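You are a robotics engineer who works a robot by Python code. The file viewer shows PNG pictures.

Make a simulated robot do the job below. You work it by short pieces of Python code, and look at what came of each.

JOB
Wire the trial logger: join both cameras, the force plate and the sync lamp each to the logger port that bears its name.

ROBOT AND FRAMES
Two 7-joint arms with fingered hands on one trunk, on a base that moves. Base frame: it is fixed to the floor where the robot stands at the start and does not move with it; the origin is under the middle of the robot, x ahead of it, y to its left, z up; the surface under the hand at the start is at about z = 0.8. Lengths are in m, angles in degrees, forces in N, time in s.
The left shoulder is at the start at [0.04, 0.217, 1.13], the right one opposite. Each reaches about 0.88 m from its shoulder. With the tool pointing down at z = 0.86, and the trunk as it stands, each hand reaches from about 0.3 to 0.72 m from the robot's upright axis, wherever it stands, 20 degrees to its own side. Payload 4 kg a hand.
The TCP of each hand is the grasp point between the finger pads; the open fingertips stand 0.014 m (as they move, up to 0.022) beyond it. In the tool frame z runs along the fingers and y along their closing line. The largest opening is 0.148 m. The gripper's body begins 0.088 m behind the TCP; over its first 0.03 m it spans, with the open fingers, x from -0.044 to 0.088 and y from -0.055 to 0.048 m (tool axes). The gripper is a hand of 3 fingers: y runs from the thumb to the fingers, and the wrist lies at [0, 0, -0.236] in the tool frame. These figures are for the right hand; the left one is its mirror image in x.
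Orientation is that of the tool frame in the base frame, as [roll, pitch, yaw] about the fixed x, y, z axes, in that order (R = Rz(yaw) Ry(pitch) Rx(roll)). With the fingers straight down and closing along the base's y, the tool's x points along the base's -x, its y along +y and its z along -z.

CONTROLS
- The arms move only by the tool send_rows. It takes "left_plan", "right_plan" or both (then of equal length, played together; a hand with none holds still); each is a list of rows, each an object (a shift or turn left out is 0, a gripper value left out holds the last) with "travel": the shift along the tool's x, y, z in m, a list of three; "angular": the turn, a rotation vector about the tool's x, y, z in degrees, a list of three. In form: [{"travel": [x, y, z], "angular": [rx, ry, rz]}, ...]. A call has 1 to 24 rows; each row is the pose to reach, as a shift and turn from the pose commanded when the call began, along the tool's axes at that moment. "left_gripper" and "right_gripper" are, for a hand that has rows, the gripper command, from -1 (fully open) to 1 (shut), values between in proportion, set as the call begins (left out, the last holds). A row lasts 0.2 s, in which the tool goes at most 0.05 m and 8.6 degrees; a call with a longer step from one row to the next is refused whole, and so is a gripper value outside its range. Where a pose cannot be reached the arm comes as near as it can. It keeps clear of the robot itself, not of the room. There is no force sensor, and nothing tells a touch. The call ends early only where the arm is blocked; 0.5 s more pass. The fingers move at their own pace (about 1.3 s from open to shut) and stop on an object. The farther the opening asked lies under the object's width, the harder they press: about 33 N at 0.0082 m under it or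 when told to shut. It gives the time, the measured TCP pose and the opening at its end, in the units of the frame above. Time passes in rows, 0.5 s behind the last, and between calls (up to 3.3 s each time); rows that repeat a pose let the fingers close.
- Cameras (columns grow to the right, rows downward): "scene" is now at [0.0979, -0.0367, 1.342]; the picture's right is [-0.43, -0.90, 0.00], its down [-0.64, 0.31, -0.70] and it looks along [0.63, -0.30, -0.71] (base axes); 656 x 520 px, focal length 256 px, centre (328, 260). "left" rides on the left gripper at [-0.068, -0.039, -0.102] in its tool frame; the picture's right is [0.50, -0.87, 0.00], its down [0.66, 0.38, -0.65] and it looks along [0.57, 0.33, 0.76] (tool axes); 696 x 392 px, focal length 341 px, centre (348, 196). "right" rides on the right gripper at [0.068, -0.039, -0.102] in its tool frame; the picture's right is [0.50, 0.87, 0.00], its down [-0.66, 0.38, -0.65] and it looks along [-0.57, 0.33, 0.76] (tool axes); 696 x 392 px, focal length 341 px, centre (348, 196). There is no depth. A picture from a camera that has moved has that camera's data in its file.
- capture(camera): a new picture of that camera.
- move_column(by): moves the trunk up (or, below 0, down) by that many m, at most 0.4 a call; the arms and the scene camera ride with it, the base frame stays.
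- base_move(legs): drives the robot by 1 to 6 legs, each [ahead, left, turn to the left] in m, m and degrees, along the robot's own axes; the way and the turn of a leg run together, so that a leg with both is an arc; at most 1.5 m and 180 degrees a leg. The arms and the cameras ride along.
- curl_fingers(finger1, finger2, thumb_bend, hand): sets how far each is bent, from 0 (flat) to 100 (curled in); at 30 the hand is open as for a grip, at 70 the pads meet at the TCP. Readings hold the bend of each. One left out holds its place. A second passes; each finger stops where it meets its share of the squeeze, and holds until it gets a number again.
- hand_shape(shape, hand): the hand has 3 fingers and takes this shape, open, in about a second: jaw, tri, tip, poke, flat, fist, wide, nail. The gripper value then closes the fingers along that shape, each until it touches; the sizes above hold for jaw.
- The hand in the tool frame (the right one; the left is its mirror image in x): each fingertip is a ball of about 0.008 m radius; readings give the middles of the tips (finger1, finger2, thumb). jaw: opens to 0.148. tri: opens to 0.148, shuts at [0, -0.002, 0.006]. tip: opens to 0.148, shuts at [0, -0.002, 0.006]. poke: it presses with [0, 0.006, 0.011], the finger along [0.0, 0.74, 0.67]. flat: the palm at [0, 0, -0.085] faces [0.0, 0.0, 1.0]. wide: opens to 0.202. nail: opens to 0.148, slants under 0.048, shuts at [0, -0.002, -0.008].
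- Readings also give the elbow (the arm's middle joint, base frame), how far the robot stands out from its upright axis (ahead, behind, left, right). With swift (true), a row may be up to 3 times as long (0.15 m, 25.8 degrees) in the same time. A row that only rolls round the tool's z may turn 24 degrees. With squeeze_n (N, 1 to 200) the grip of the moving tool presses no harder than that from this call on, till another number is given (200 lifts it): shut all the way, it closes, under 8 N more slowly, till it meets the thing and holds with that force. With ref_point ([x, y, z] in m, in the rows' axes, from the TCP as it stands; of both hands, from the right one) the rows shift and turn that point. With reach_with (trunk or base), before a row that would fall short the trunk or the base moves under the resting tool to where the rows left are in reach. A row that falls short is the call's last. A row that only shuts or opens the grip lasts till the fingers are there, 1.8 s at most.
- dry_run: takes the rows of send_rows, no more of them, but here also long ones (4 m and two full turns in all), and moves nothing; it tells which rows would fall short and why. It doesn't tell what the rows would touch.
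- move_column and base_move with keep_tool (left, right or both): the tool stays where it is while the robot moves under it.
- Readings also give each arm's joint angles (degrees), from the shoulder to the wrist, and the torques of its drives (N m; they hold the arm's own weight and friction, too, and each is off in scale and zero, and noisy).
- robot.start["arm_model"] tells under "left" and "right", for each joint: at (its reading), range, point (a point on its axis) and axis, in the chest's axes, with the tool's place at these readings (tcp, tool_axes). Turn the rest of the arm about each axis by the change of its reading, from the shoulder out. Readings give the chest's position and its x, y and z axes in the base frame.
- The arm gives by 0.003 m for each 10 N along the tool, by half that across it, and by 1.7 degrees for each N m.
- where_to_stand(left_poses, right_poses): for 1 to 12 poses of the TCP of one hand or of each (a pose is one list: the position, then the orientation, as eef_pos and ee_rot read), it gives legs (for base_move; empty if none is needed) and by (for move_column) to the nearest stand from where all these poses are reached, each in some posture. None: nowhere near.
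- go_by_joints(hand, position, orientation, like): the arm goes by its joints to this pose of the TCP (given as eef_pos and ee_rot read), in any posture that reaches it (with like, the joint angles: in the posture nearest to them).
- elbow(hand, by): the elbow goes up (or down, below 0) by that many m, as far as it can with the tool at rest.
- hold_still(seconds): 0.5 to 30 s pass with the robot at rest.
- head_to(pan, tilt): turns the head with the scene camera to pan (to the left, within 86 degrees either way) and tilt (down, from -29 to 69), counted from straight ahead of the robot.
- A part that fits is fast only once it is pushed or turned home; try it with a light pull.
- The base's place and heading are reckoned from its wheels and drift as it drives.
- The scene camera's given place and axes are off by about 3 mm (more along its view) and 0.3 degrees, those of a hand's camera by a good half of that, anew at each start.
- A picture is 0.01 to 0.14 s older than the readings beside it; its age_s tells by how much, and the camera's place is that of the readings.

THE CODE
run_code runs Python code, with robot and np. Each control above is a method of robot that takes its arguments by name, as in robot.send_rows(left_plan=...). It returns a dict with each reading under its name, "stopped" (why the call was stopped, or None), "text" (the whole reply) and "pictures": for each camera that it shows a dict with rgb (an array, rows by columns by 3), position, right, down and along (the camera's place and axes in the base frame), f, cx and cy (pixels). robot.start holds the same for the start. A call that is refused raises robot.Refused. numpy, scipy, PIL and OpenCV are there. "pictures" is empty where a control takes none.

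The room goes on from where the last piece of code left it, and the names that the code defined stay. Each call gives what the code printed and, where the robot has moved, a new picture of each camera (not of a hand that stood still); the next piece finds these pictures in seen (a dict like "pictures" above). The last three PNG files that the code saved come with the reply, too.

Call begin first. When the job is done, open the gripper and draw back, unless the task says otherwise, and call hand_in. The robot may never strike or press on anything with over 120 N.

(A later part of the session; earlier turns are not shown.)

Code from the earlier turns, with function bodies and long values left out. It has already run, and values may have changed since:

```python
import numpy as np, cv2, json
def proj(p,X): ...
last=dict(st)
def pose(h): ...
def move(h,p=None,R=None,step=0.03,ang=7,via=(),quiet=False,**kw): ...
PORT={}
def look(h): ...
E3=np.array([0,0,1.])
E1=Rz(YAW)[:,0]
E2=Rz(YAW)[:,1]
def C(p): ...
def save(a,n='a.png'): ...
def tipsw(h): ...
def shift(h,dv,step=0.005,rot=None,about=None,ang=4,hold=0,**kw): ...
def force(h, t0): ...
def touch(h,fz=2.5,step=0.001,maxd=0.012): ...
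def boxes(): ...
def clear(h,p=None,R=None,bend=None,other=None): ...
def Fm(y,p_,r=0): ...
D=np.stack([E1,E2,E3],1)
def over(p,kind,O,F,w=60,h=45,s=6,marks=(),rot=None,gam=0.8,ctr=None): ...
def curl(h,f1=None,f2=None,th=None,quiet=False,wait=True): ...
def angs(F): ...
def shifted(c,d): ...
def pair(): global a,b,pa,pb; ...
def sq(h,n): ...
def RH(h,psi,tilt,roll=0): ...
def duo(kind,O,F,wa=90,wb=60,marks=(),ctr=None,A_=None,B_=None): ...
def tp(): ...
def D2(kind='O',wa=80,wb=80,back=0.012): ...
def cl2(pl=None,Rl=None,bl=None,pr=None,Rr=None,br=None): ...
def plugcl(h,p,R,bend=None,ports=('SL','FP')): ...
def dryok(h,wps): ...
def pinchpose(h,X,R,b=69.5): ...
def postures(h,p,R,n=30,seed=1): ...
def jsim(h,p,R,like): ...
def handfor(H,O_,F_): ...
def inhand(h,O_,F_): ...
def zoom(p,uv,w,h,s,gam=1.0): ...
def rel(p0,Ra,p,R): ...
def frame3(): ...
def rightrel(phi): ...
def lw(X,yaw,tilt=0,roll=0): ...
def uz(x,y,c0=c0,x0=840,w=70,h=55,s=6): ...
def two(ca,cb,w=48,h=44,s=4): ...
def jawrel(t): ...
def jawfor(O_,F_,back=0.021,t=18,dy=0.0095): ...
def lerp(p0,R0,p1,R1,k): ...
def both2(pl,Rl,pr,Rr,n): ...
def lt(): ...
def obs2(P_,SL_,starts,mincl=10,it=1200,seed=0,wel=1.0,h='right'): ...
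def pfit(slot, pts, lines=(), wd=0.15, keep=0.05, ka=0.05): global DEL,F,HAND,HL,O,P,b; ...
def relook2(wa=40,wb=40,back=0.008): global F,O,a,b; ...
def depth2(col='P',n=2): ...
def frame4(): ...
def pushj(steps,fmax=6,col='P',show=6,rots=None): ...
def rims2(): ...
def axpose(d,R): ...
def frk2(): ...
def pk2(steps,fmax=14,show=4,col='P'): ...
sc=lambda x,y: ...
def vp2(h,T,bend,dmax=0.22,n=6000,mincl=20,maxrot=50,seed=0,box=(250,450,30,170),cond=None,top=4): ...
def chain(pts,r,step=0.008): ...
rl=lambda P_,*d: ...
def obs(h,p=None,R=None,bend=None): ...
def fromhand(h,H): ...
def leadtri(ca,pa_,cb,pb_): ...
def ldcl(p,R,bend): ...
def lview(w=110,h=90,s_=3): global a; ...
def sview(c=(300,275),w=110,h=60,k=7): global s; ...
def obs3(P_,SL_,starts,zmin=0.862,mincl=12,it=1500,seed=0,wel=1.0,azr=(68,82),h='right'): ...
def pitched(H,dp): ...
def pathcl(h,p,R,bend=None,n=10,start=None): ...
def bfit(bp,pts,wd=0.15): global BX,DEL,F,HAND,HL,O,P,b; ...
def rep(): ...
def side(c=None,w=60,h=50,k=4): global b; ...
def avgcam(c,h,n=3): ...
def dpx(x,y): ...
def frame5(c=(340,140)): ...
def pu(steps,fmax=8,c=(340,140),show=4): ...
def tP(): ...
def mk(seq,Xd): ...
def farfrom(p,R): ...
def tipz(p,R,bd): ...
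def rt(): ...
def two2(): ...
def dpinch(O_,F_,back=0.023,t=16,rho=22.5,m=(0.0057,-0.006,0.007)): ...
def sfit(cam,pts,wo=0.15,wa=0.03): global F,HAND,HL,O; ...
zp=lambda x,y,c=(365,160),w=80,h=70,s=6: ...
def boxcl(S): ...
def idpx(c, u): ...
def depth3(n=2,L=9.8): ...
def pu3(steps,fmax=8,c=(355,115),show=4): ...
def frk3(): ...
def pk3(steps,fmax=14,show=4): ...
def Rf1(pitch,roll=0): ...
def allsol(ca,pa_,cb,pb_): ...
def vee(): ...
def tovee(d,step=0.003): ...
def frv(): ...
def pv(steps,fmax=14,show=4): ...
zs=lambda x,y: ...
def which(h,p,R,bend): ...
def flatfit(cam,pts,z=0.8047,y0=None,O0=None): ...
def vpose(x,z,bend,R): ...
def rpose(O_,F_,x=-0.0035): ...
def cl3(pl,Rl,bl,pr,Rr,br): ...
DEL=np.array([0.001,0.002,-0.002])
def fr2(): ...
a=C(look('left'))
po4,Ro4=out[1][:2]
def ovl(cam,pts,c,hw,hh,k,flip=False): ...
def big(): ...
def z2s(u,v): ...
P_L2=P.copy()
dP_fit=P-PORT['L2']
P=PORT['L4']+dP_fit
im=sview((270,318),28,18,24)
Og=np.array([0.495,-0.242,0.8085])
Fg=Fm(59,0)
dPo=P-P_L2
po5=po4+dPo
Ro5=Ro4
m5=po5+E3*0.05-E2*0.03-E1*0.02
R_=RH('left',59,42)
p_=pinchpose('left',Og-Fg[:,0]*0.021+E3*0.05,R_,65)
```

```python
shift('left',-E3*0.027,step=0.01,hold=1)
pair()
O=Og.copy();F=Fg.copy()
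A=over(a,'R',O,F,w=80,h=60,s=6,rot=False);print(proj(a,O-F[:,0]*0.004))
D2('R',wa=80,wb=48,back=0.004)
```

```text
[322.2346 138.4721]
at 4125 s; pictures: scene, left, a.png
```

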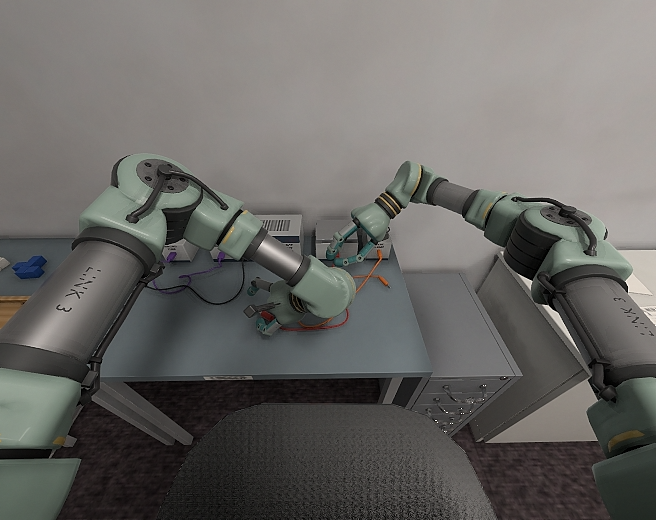

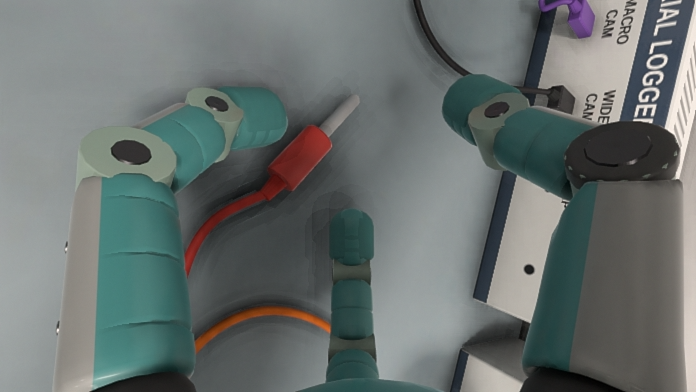

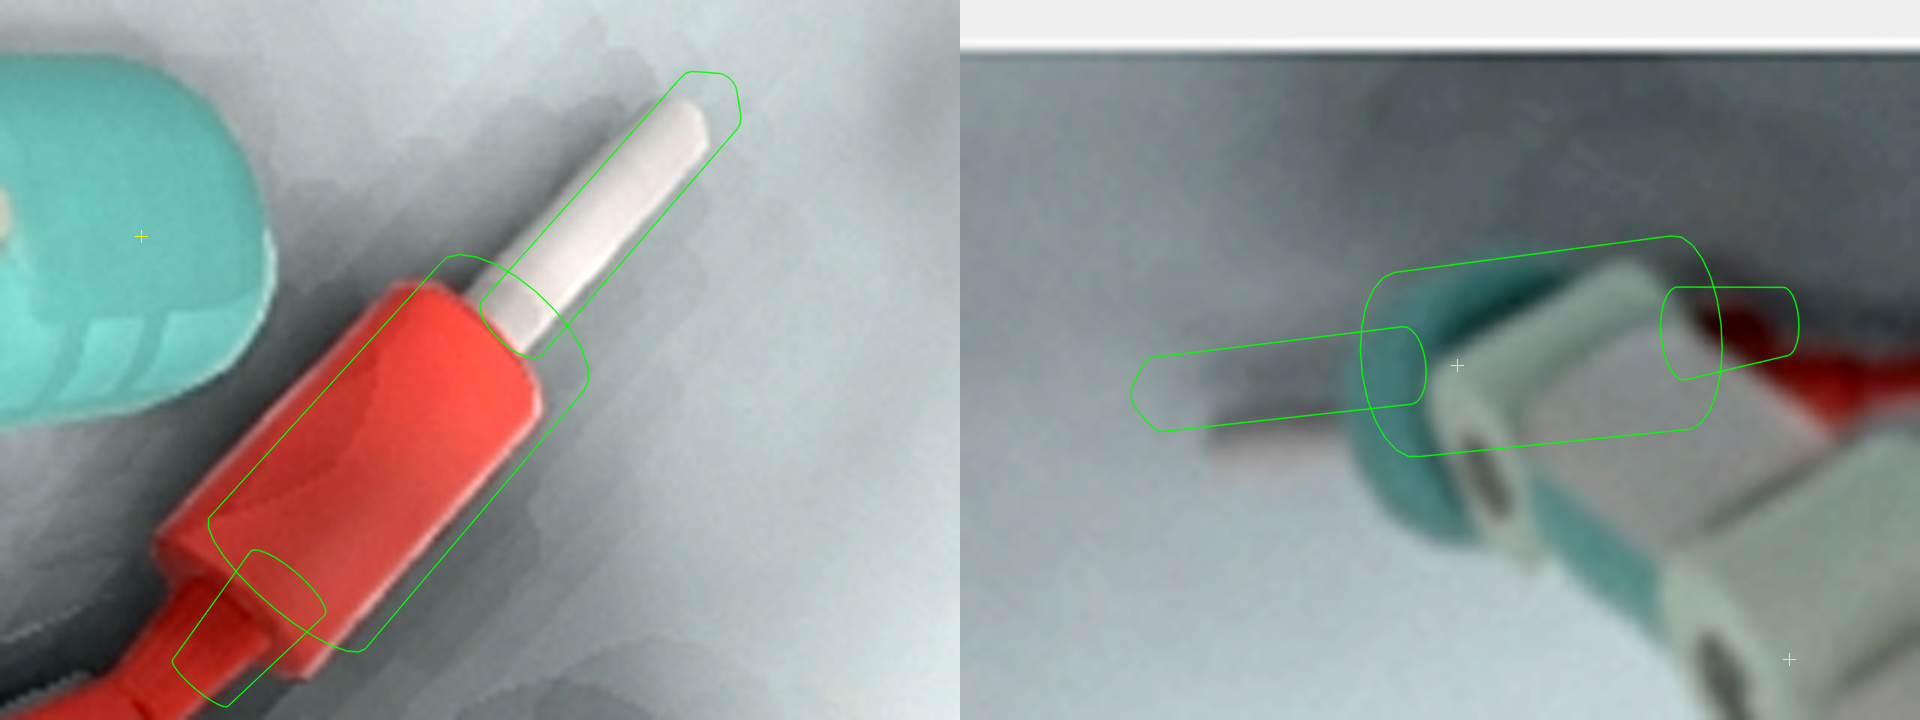

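```python
pts=[(dpx(697,112)[1],(29.5,0,0)),(dpx(470,350)[1],(-0.5,0,0)),(dpx(229,611)[1],(-27.5,0,0))]
for z_ in(0.8085,0.812,0.815): flatfit(a,pts,z=z_)
O,F=flatfit(a,pts,z=0.8095)
D2('R',wa=80,wb=48,back=0.004);tp()
```

```text
res [-1.5  0.6 -0.7  1.   1.5 -1.6] O [ 0.4914 -0.2446] yaw 57.6
res [-0.2 -0.2 -0.5  0.9  0.5 -0.7] O [ 0.4891 -0.245 ] yaw 57.3
res [ 1.  -0.9 -0.3  0.9 -0.4  0. ] O [ 0.4871 -0.2453] yaw 57.0
res [-1.1  0.4 -0.7  1.   1.3 -1.3] O [ 0.4907 -0.2447] yaw 57.5
right tips [[-116.1, -139.3, 116.6], [-103.2, -133.1, 132.9], [-97.3, -149.2, 119.9]] 
left tips [[-21.8, 28.5, 15.2], [-21.2, -33.2, 15.3], [20.3, -2.1, 62.5]]
at 4125 s; pictures: a.png
```

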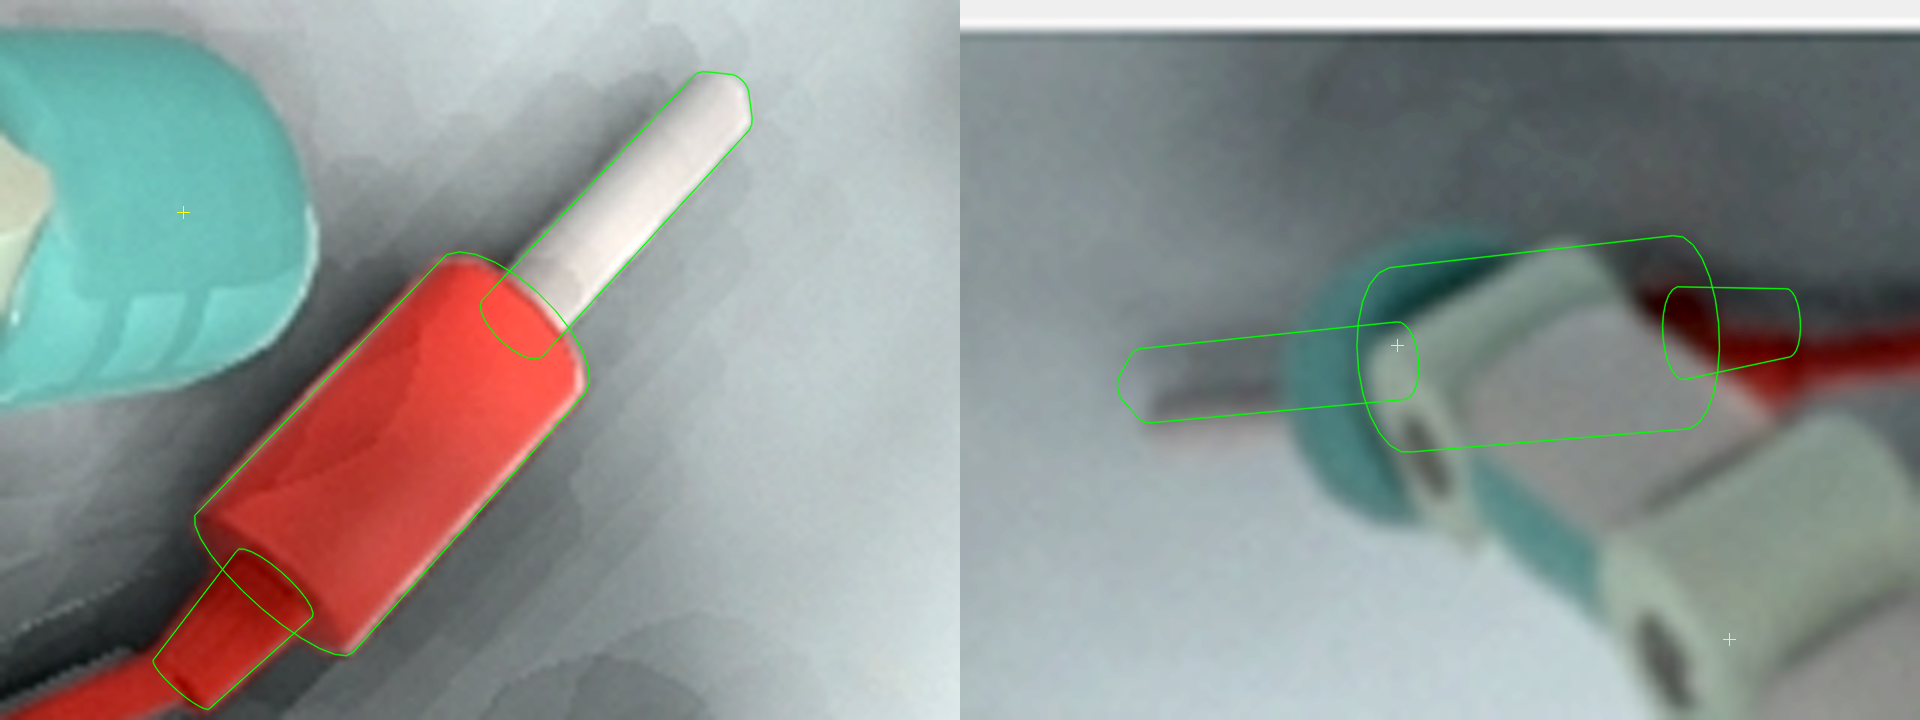

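```python
O,F=flatfit(a,pts,z=0.812)
curl('left',61.5,61.5,55)
R_=RH('left',angs(F)[0],42)
X=O-F[:,0]*0.0205+E3*0.006
p_=pinchpose('left',X,R_,64.7)
move('left',p_,R_,step=0.004,ang=3)
a=C(look('left'));tp()
save(over(a,'R',O,F,w=90,h=75,s=5,rot=False,marks=tipsw('left'),ctr=O-F[:,0]*0.012),'a.png')
```

```text
res [-0.2 -0.2 -0.5  0.9  0.5 -0.7] O [ 0.4891 -0.245 ] yaw 57.3
bend [61.0, 61.0, 55.0] tips [[-22.2, 10.6, 6.7], [20.6, 12.4, 5.8], [0.2, -35.8, 6.0]]
left at [ 0.4758 -0.2617  0.8288] err mm [-1.6 -1.7  0.2] deg [-0.2 -0.3  0.3] q [98.6, 4.2, -126.0, 109.4, 116.1, -124.6, 29.3]
right tips [[-114.3, -140.9, 114.2], [-101.5, -134.7, 130.4], [-95.5, -150.7, 117.4]] 
left tips [[-23.6, 22.3, 4.5], [-25.4, -20.5, 4.0], [7.0, 0.2, 39.5]]
at 4129 s; pictures: scene, left, a.png
```

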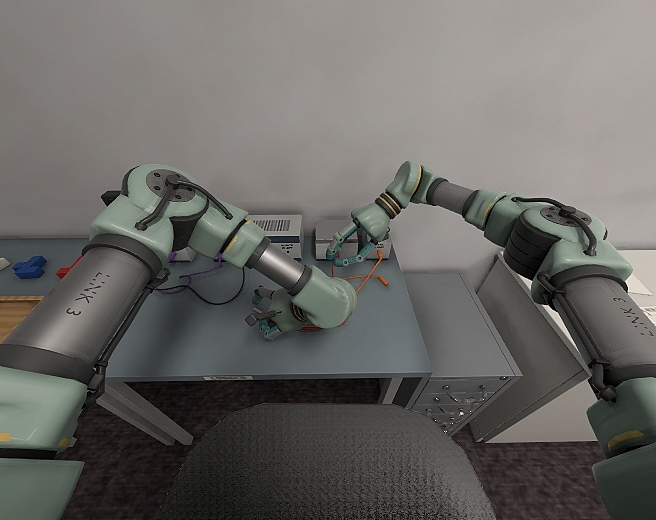

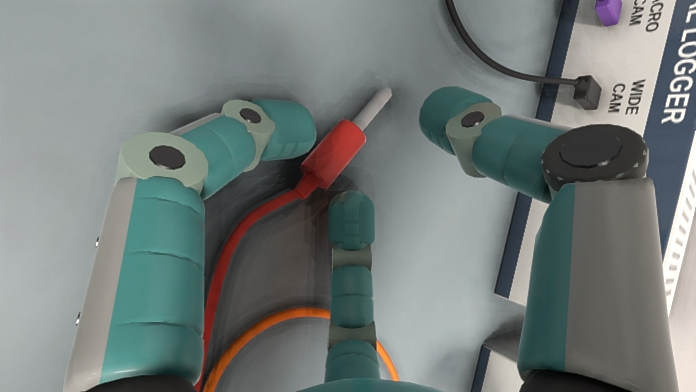

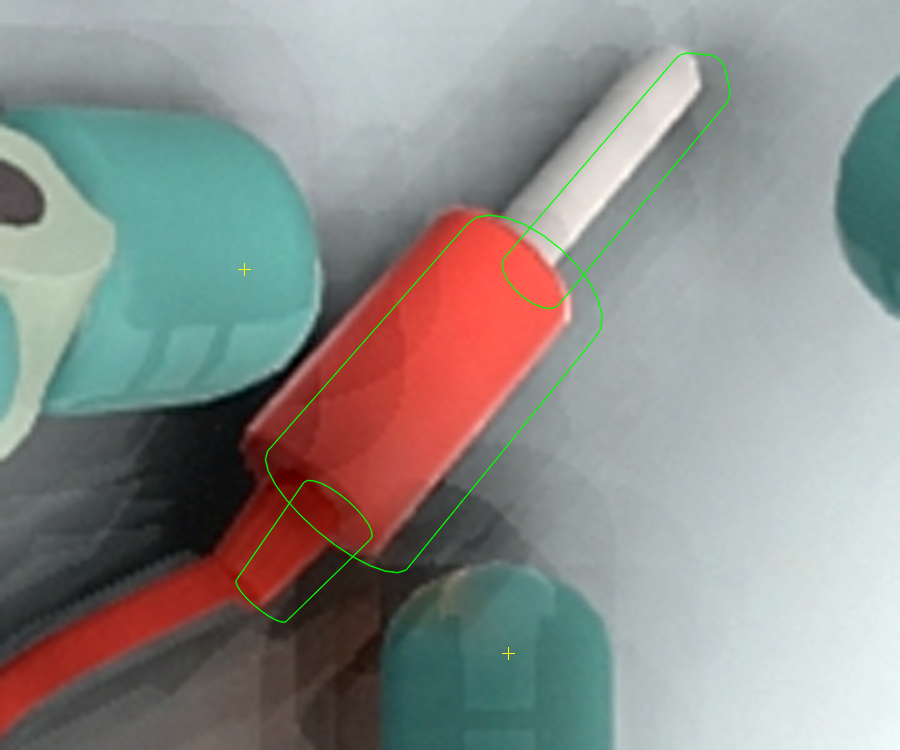

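```python
LC={}
def lcrop(kind,w=90,h=75,k=5,back=0.012,new=True):
    global a
    if new: a=C(look('left'))
    c=proj(a,O-F[:,0]*back);LC.update(o=np.array([int(round(c[0]))-w,int(round(c[1]))-h]),k=k)
    return over(a,kind,O,F,w=w,h=h,s=k,rot=False,marks=tipsw('left'),ctr=O-F[:,0]*back)
def lpx(x,y): return LC['o']+(np.array([x,y])+0.5)/LC['k']
_=lcrop('R',new=False)
pts=[(lpx(687,57),(29.5,0,0)),(lpx(508,265),(-0.5,0,0)),(lpx(310,496),(-27.5,0,0))]
for z_ in(0.809,0.812,0.815): flatfit(a,pts,z=z_)
O,F=flatfit(a,pts,z=0.812);tp()
T_=(tipsw('left')-O)@F*1e3
shift('left',F@np.array([-23.0-T_[:2,0].mean(),-T_[:2,1].mean(),0])*1e-3,step=0.002,hold=1)
t0=touch('left',fz=2.0,step=0.001,maxd=0.007)
tp();save(lcrop('R'),'a.png')
```

```text
res [-0.6  0.1 -1.2  1.2  1.3 -1.3] O [ 0.4885 -0.244 ] yaw 57.5
res [ 0.7 -0.6 -0.9  1.1  0.3 -0.5] O [ 0.4861 -0.2443] yaw 57.1
res [ 2.1 -1.3 -0.6  1.1 -0.8  0.3] O [ 0.4836 -0.2447] yaw 56.7
res [ 0.7 -0.6 -0.9  1.1  0.3 -0.5] O [ 0.4861 -0.2443] yaw 57.1
right tips [[-112.5, -144.1, 114.2], [-99.7, -137.8, 130.4], [-93.7, -153.8, 117.4]] 
left tips [[-22.4, 19.5, 4.5], [-24.0, -23.4, 4.0], [8.4, -2.6, 39.5]]
  z [15.4 14.9] F [-0.8 -1.   1.5]
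  z [14.  13.5] F [-1.  -0.4  1.8]
  z [11.9 11.4] F [-0.8 -0.7  1.2]
  z [11.7 11.2] F [-0.5 -0.3  1. ]
  z [11.4 10.9] F [-0.4  0.4  1.1]
  z [9.3 8.7] F [-0.7 -0.   1.8]
  z [7.3 6.6] F [0.3 0.2 1.6]
right tips [[-112.7, -144.1, 114.2], [-99.9, -137.9, 130.5], [-93.9, -153.9, 117.5]] 
left tips [[-21.7, 19.2, -4.7], [-22.6, -22.7, -5.4], [9.3, -1.6, 30.2]]
at 4133 s; pictures: scene, left, a.png
```

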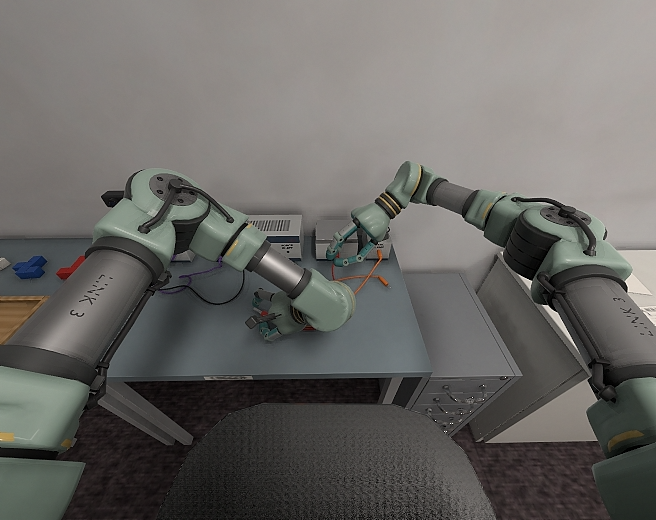

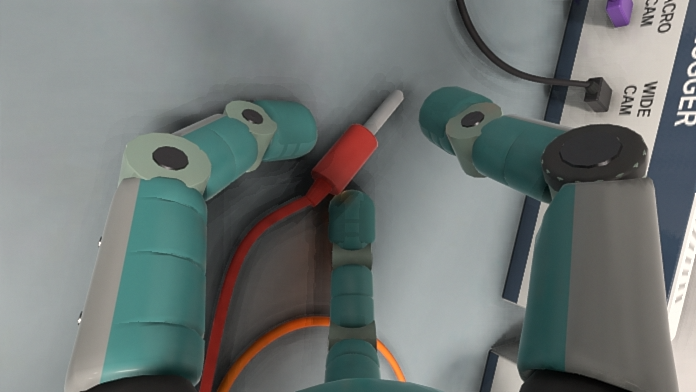

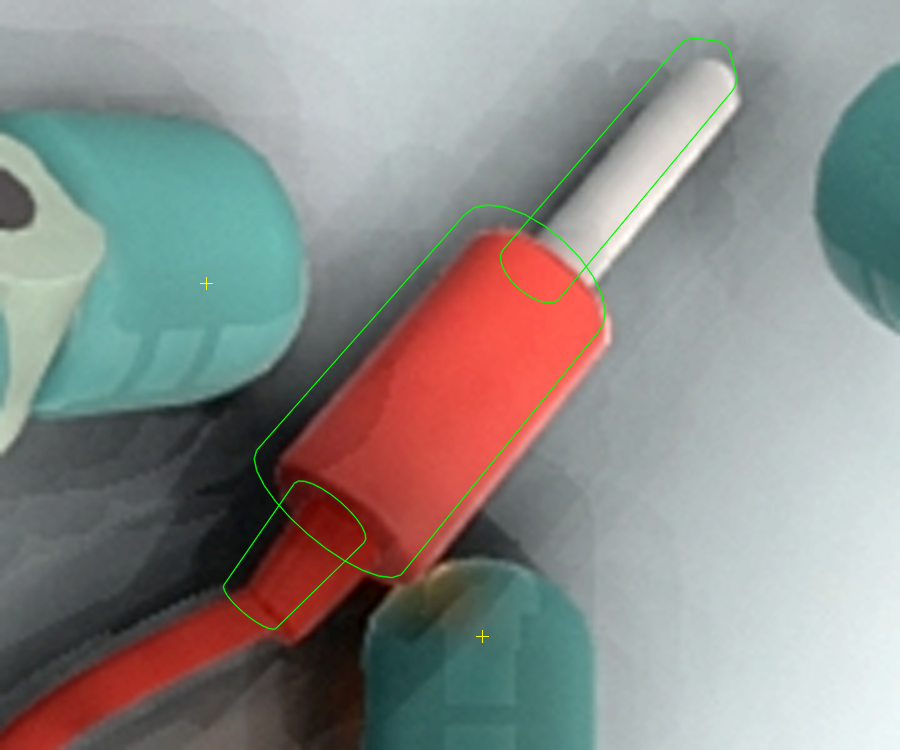

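```python
for i in range(4):
    shift('left',[0,0,-0.001],hold=1);F_=force('left',t0);print(np.round(tipsw('left')[:2,2],4),np.round(F_,1),np.round(np.array(last['left_fingertips'])[:2]*1e3,1).tolist())
    if F_[2]>3.0: break
save(lcrop('R'),'a.png')
```

```text
[0.809  0.8087] [0.1 0.9 3.5] [[-21.1, 12.1, 5.6], [20.9, 12.2, 6.2]]
at 4134 s; pictures: scene, a.png
```

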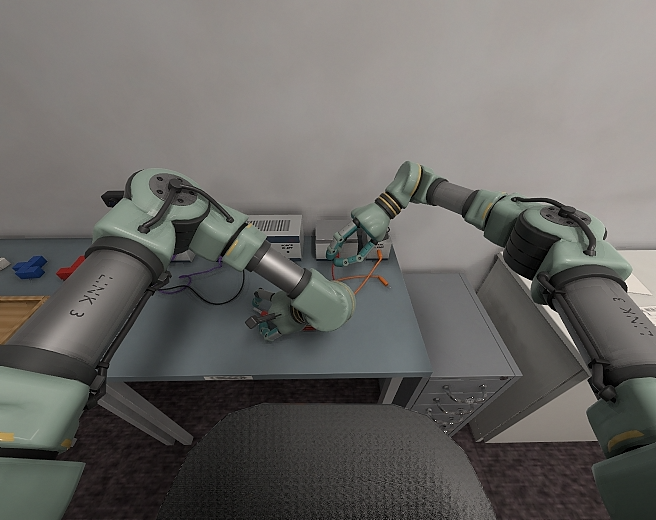

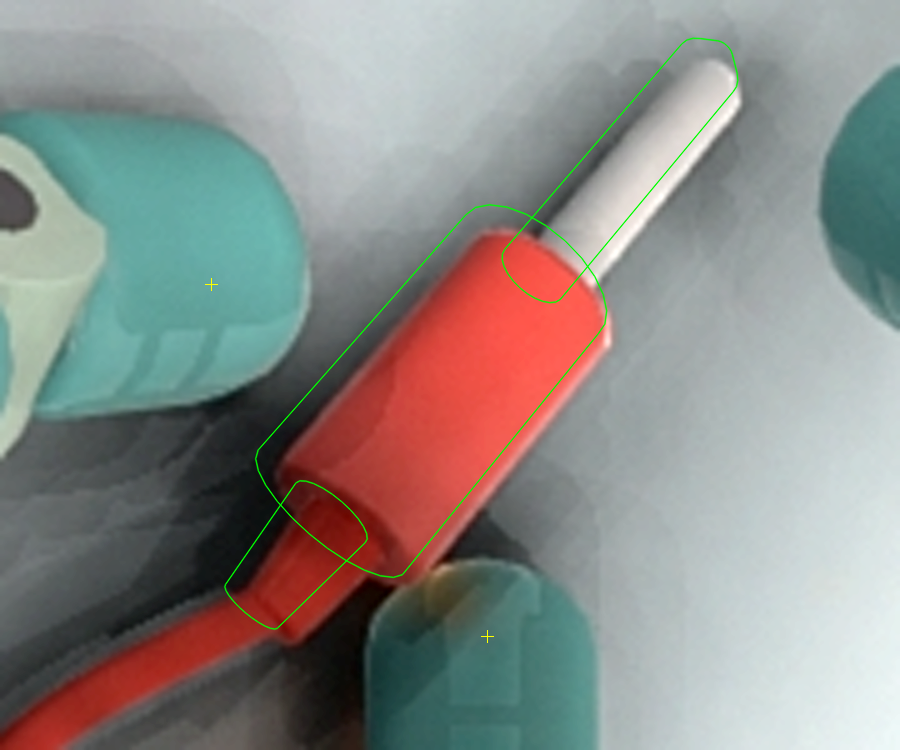

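```python
pts=[(lpx(725,72),(29.5,0,0)),(lpx(545,287),(-0.5,0,0)),(lpx(344,525),(-27.5,0,0))]
O,F=flatfit(a,pts,z=0.8085);tp()
T_=(tipsw('left')-O)@F*1e3
shift('left',F@np.array([-23.0-T_[:2,0].mean(),-T_[:2,1].mean(),1.0])*1e-3,step=0.002,hold=1)
sq('left',12)
curl('left',63.8,63.8,58)
t0=touch('left',fz=2.0,step=0.001,maxd=0.004)
tp();save(lcrop('R'),'a.png')
```

```text
res [-1.4  0.5 -1.4  1.2  1.9 -1.7] O [ 0.4906 -0.2449] yaw 57.6
right tips [[-116.3, -139.0, 117.7], [-103.4, -132.8, 134.0], [-97.5, -148.9, 121.0]] 
left tips [[-25.0, 23.2, 0.5], [-24.7, -18.8, 0.2], [7.3, 2.1, 35.9]]
bend [63.0, 63.0, 57.0] tips [[-18.4, 9.6, 6.3], [18.6, 9.5, 5.6], [-0.2, -31.7, 6.3]]
  z [ 9.7 10.4] F [ 0.1 -0.4 -0.2]
  z [7.9 8.7] F [ 0.6 -0.1  0.7]
  z [7.5 9.2] F [-0.1  1.3  4.8]
right tips [[-116.3, -139.0, 117.8], [-103.4, -132.8, 134.1], [-97.5, -148.9, 121.1]] 
left tips [[-23.6, 19.6, -1.0], [-21.8, -17.3, 0.7], [6.4, 1.6, 30.7]]
at 4140 s; pictures: scene, left, a.png
```

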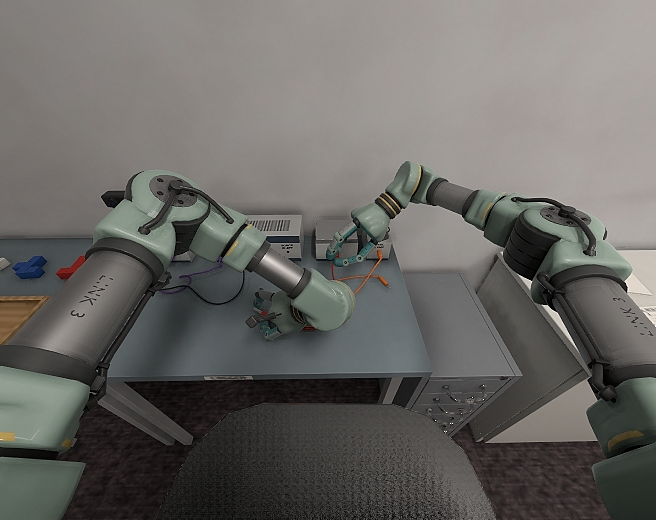

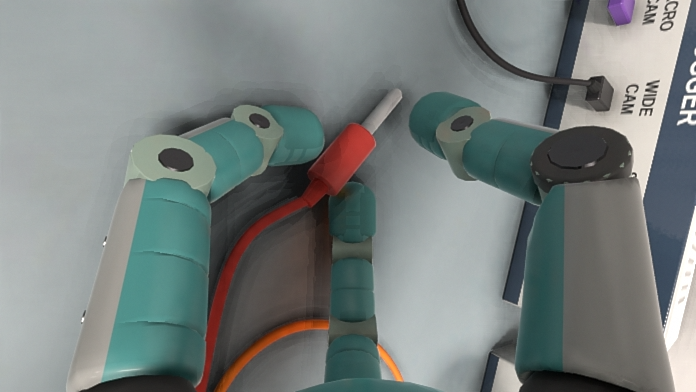

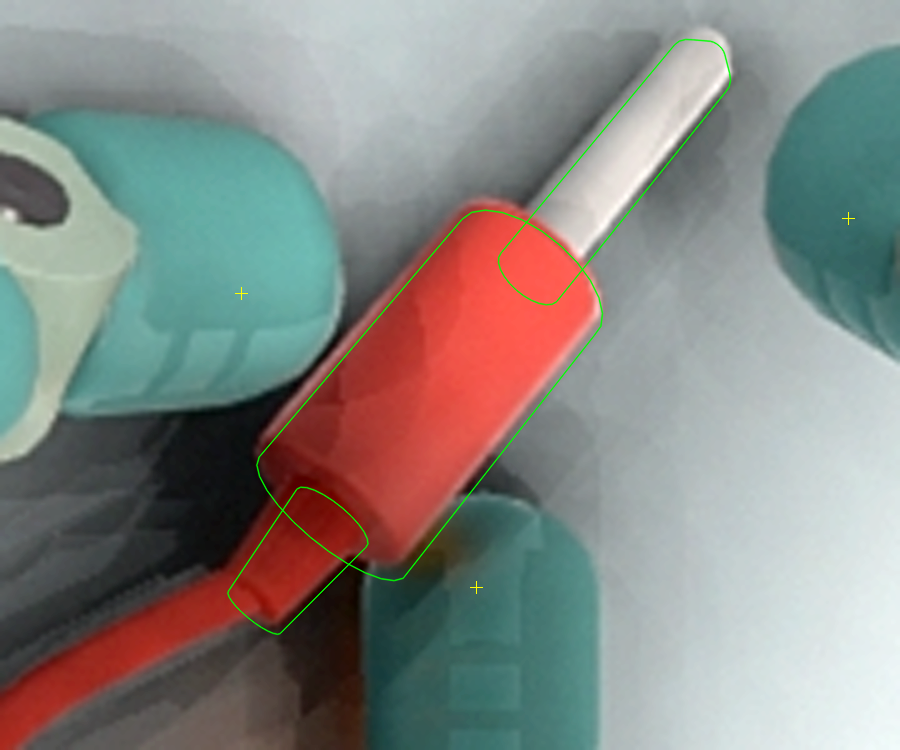

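```python
shift('left',F[:,0]*0.002+E3*0.0003,step=0.001,hold=1)
curl('left',65.2,65.2,61);i0=lcrop('R',w=80,h=70,k=4)
curl('left',67,67,63);i1=lcrop('R',w=80,h=70,k=4);print(np.round(force('left',t0),1));tp()
save(np.hstack([i0,i1]),'a.png')
```

```text
bend [65.0, 65.0, 62.0] tips [[-15.9, 8.1, 5.9], [14.8, 7.9, 6.5], [0.0, -24.4, 6.4]]
bend [66.0, 66.0, 63.0] tips [[-11.8, 8.0, 5.8], [13.8, 8.6, 6.3], [0.2, -21.1, 5.9]]
[-0.1  0.9  1.1]
right tips [[-116.1, -139.0, 117.7], [-103.3, -132.8, 134.0], [-97.4, -148.9, 121.0]] 
left tips [[-18.6, 12.5, 0.8], [-18.6, -13.1, 0.2], [1.1, 0.6, 22.4]]
at 4146 s; pictures: scene, left, a.png
```

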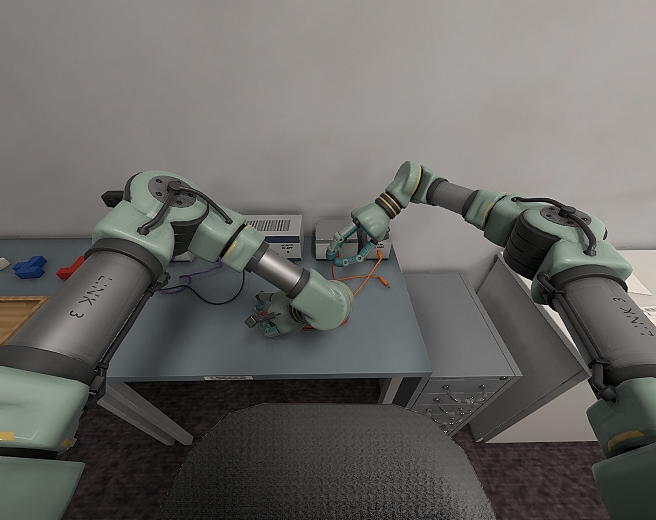

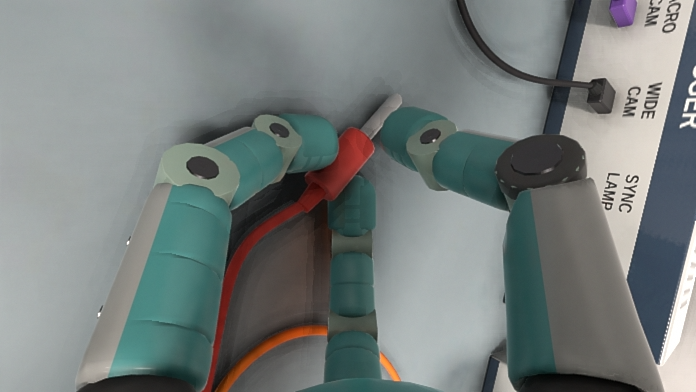

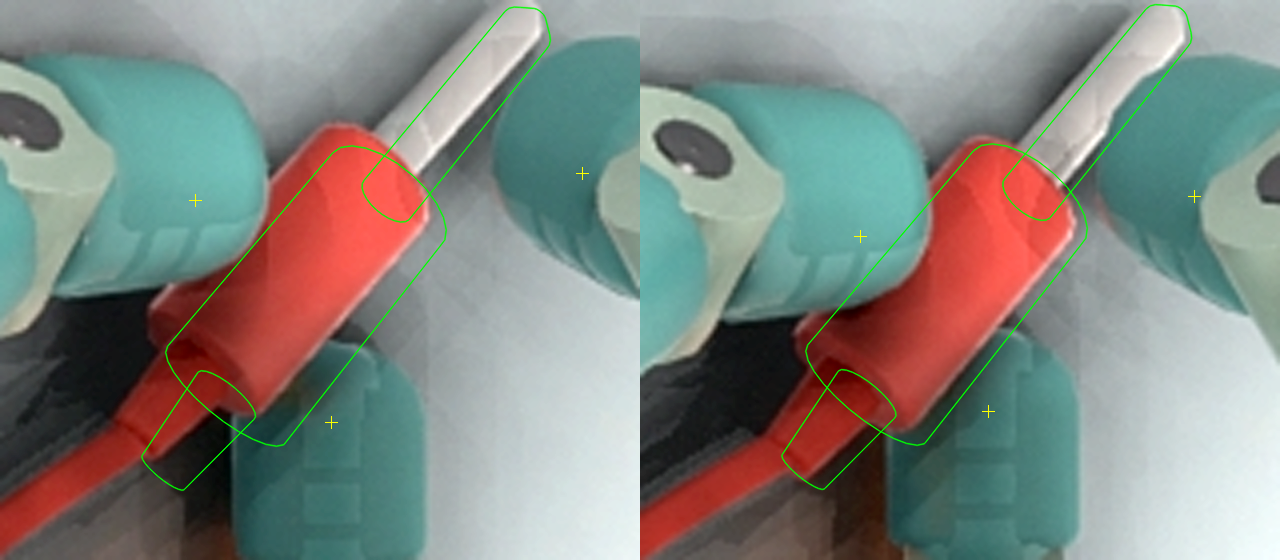

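```python
curl('left',68,68,64.5);i0=lcrop('R',w=80,h=70,k=4);tp()
b=shifted(C(look('right')),DEL)
i1=zoom(b,proj(b,O-F[:,0]*0.01),40,35,8,gam=0.7)[::-1,::-1]
save(np.hstack([i0,i1]),'a.png')
```

```text
bend [65.0, 66.0, 64.0] tips [[-15.8, 5.7, 6.6], [11.7, 7.2, 6.4], [0.7, -18.7, 6.4]]
right tips [[-116.1, -139.1, 117.7], [-103.2, -132.9, 134.0], [-97.3, -149.0, 121.0]] 
left tips [[-15.7, 15.3, 0.8], [-16.9, -12.2, -0.1], [0.4, -1.1, 19.1]]
at 4149 s; pictures: scene, a.png
```

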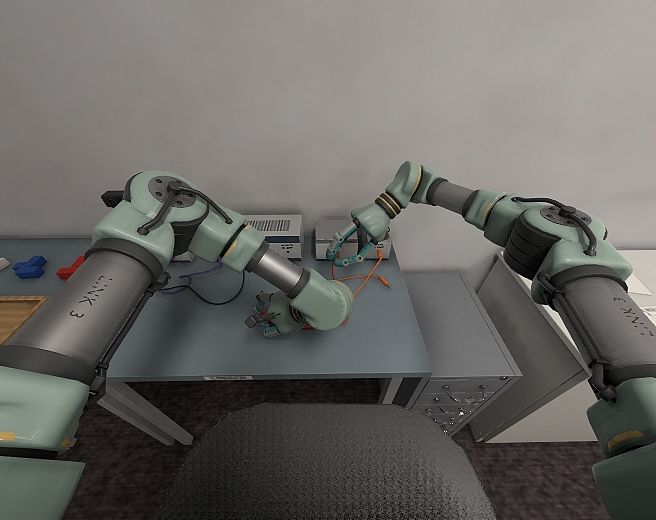

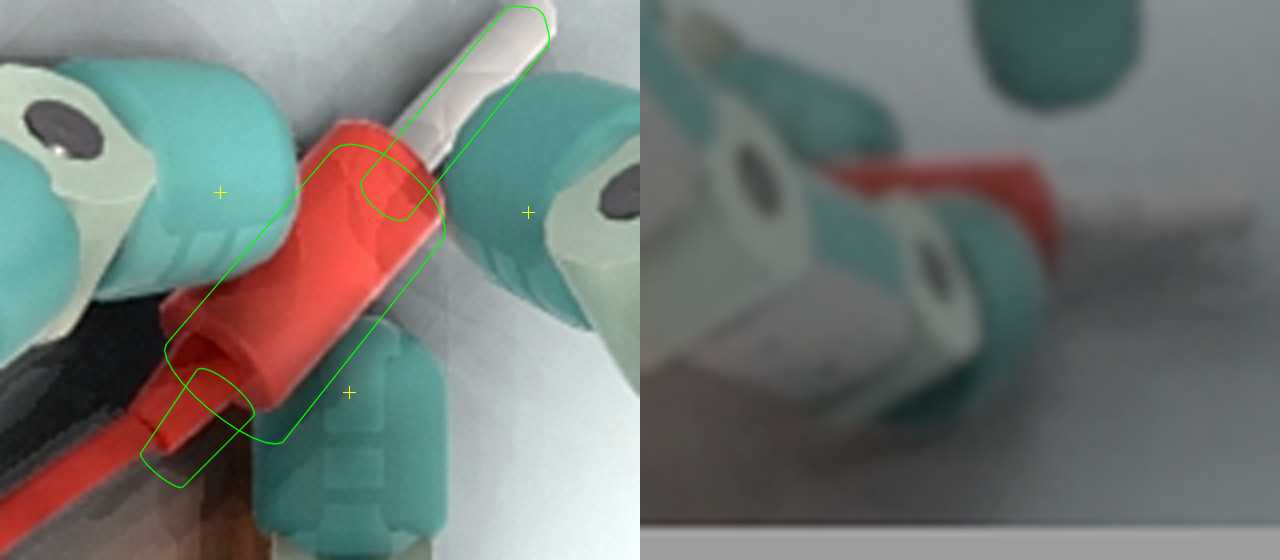

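```python
HL=inhand('left',O,F)
shift('left',E3*0.02,step=0.003,hold=1)
O,F=fromhand('left',HL)
i0=lcrop('R',w=80,h=70,k=4);tp();lt()
b=shifted(C(look('right')),DEL)
i1=zoom(b,proj(b,O-F[:,0]*0.01),40,35,8,gam=0.7)[::-1,::-1]
save(np.hstack([i0,i1]),'a.png')
```

```text
right tips [[-115.5, -140.8, 98.6], [-102.7, -134.6, 114.9], [-96.8, -150.7, 101.9]] 
left tips [[-16.9, 14.8, 0.5], [-16.8, -12.4, 0.1], [0.5, -1.3, 19.3]]
   L [65.0, 66.0, 64.0] [[-15.4, 6.9, 6.0], [11.7, 7.2, 6.4], [0.7, -18.7, 6.4]]
at 4152 s; pictures: scene, left, a.png
```

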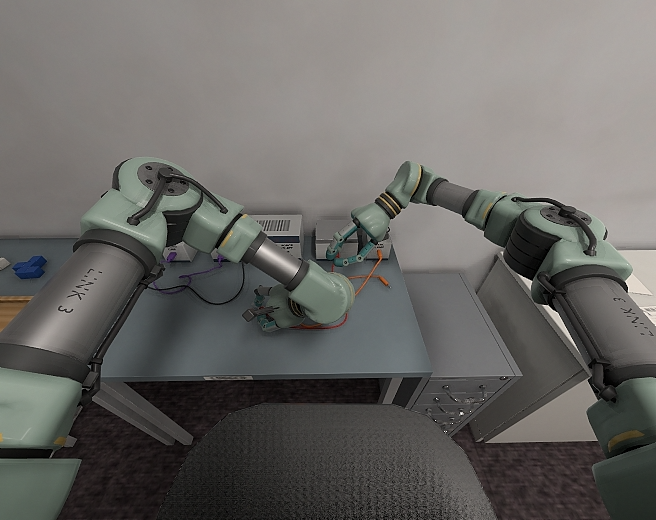

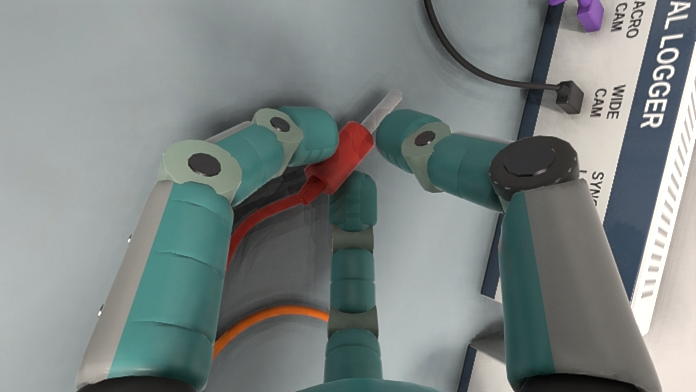

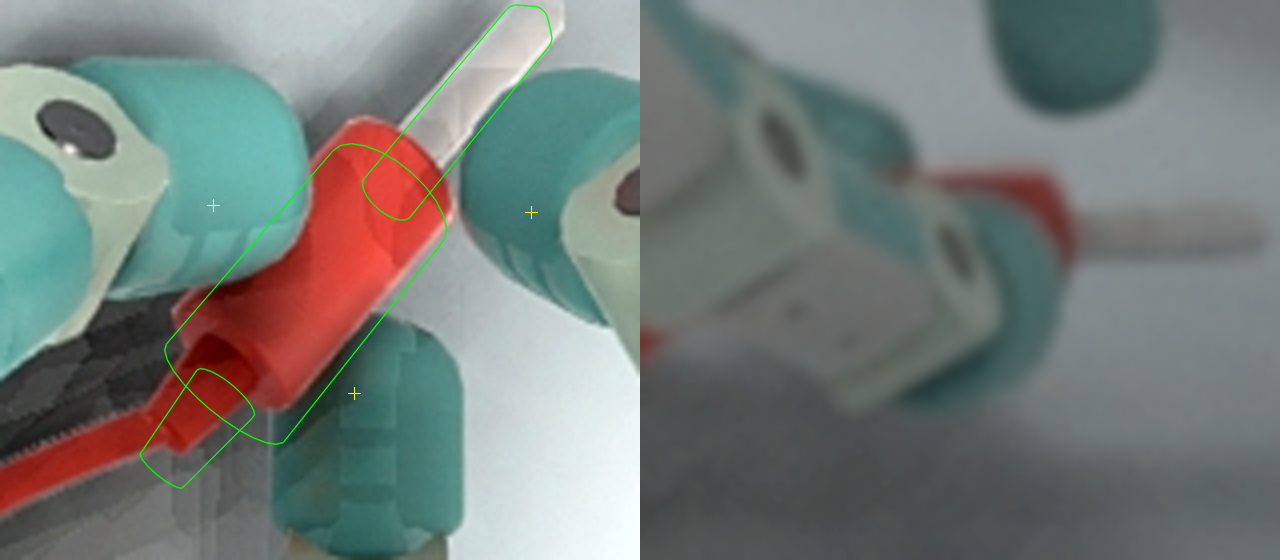

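```python
def carryL(wps,kind='R',step=0.006,ang=3):
    global O,F
    ims=[]
    for X,ypr in wps:
        p_,R_=handfor(HL,np.array(X),Fm(*ypr))
        c=pathcl('left',p_,R_)
        if min(c.values())<8: print('NOT CLEAR',c);break
        if not dryok('left',[(p_,R_)]): break
        r=move('left',p_,R_,step=step,ang=ang);O,F=fromhand('left',HL);lt();print('   elbow',last['left_elbow'])
        ims.append(lcrop(kind,w=80,h=80,k=3))
        if r.get('stopped'): break
    if ims: save(np.hstack(ims),'a.png')
carryL([((0.505,-0.25,0.85),(42,0,0)),((0.535,-0.262,0.852),(25,0,0)),((0.565,-0.278,0.85),(10,0,0))])
```

```text
left at [ 0.4923 -0.2605  0.8622] err mm [0.5 0.1 2.6] deg [ 0.1  0.3 -0.1] q [100.2, 11.2, -121.8, 118.9, 106.6, -127.3, 18.7]
   L [65.0, 66.0, 64.0] [[-15.4, 6.9, 6.0], [11.7, 7.2, 6.4], [0.7, -18.7, 6.4]]
   elbow [0.4107, -0.1346, 1.1653]
left at [ 0.5186 -0.2674  0.8606] err mm [-0.7  0.8 -1. ] deg [-0.  -0.2 -0.1] q [94.9, 20.5, -116.5, 123.8, 87.3, -124.7, -1.8]
   L [65.0, 66.0, 64.0] [[-15.4, 6.9, 6.0], [11.7, 7.2, 6.4], [0.7, -18.7, 6.4]]
   elbow [0.4074, -0.0761, 1.1374]
left at [ 0.5497 -0.2793  0.8602] err mm [1.5 0.6 0.6] deg [-0.1 -0.1  0.1] q [91.1, 28.2, -110.9, 122.9, 69.2, -109.8, -29.9]
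   L [65.0, 66.0, 64.0] [[-15.4, 6.9, 6.0], [11.7, 7.2, 6.4], [0.7, -18.7, 6.4]]
   elbow [0.3963, -0.0329, 1.1082]
at 4158 s; pictures: scene, left, a.png
```

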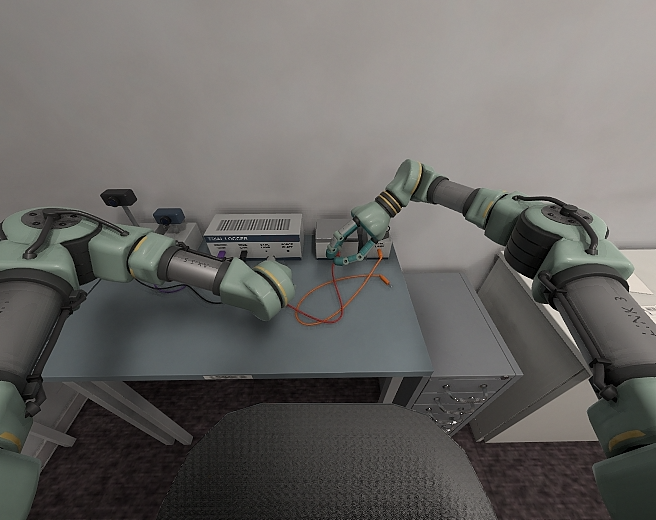

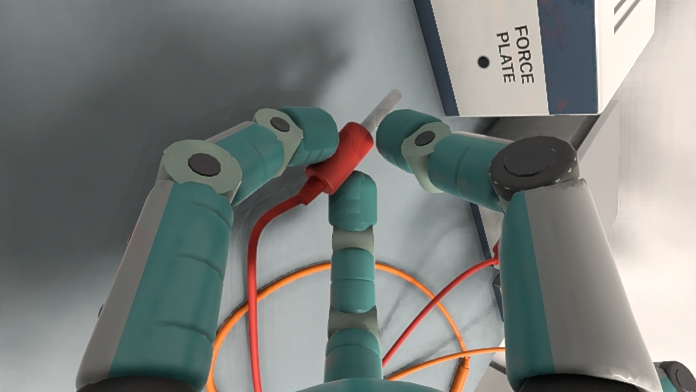

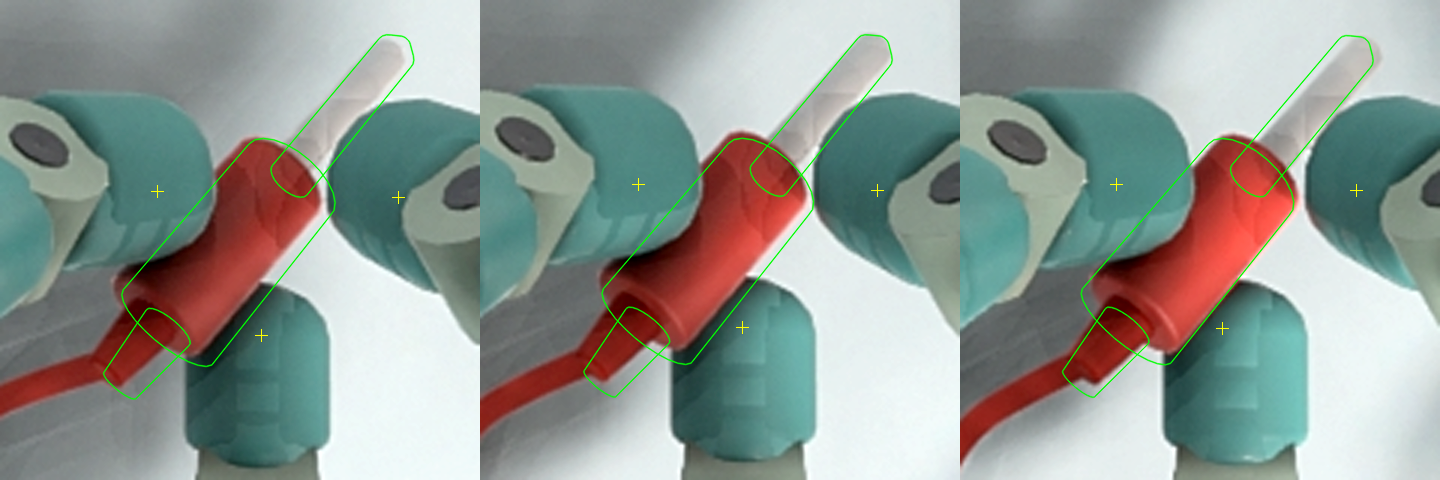

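```python
carryL([(P-E1*0.046,(0,0,0))])
for g_ in(46,30,12):
    p_,R_=handfor(HL,P-E1*g_*1e-3,D);print(g_,clear('left',p_,R_),cl2(p_,R_,None,po5,Ro5,None))
if dryok('right',[(po5,Ro5)]): move('right',po5,Ro5,step=0.01)
pair()
duo('R',O,F,wa=80,wb=60,marks=[P],ctr=P-E1*0.03)
```

```text
left at [ 0.6139 -0.3053  0.8542] err mm [ 0.2 -1.2  0.3] deg [-0.2 -0.1 -0. ] q [89.4, 29.3, -108.4, 110.0, 57.1, -86.4, -56.0]
   L [65.0, 66.0, 64.0] [[-15.4, 6.9, 6.0], [11.7, 7.2, 6.4], [0.7, -18.7, 6.4]]
   elbow [0.3955, -0.0229, 1.1001]
46 {'desk': 31, 'L1': 42, 'other': 68} (np.float64(26.8), 14, 23)
30 {'desk': 31, 'L1': 26, 'other': 66} (np.float64(26.6), 13, 23)
12 {'desk': 31, 'L1': 8, 'other': 66} (np.float64(27.2), 36, 19)
right at [ 0.5681 -0.3986  0.8832] err mm [-0.4  1.2  0.6] deg [-0.   0.2  0.6] q [84.4, 10.4, -96.6, 37.9, -65.4, 99.5, -16.0]
at 4165 s; pictures: scene, right, left, a.png
```

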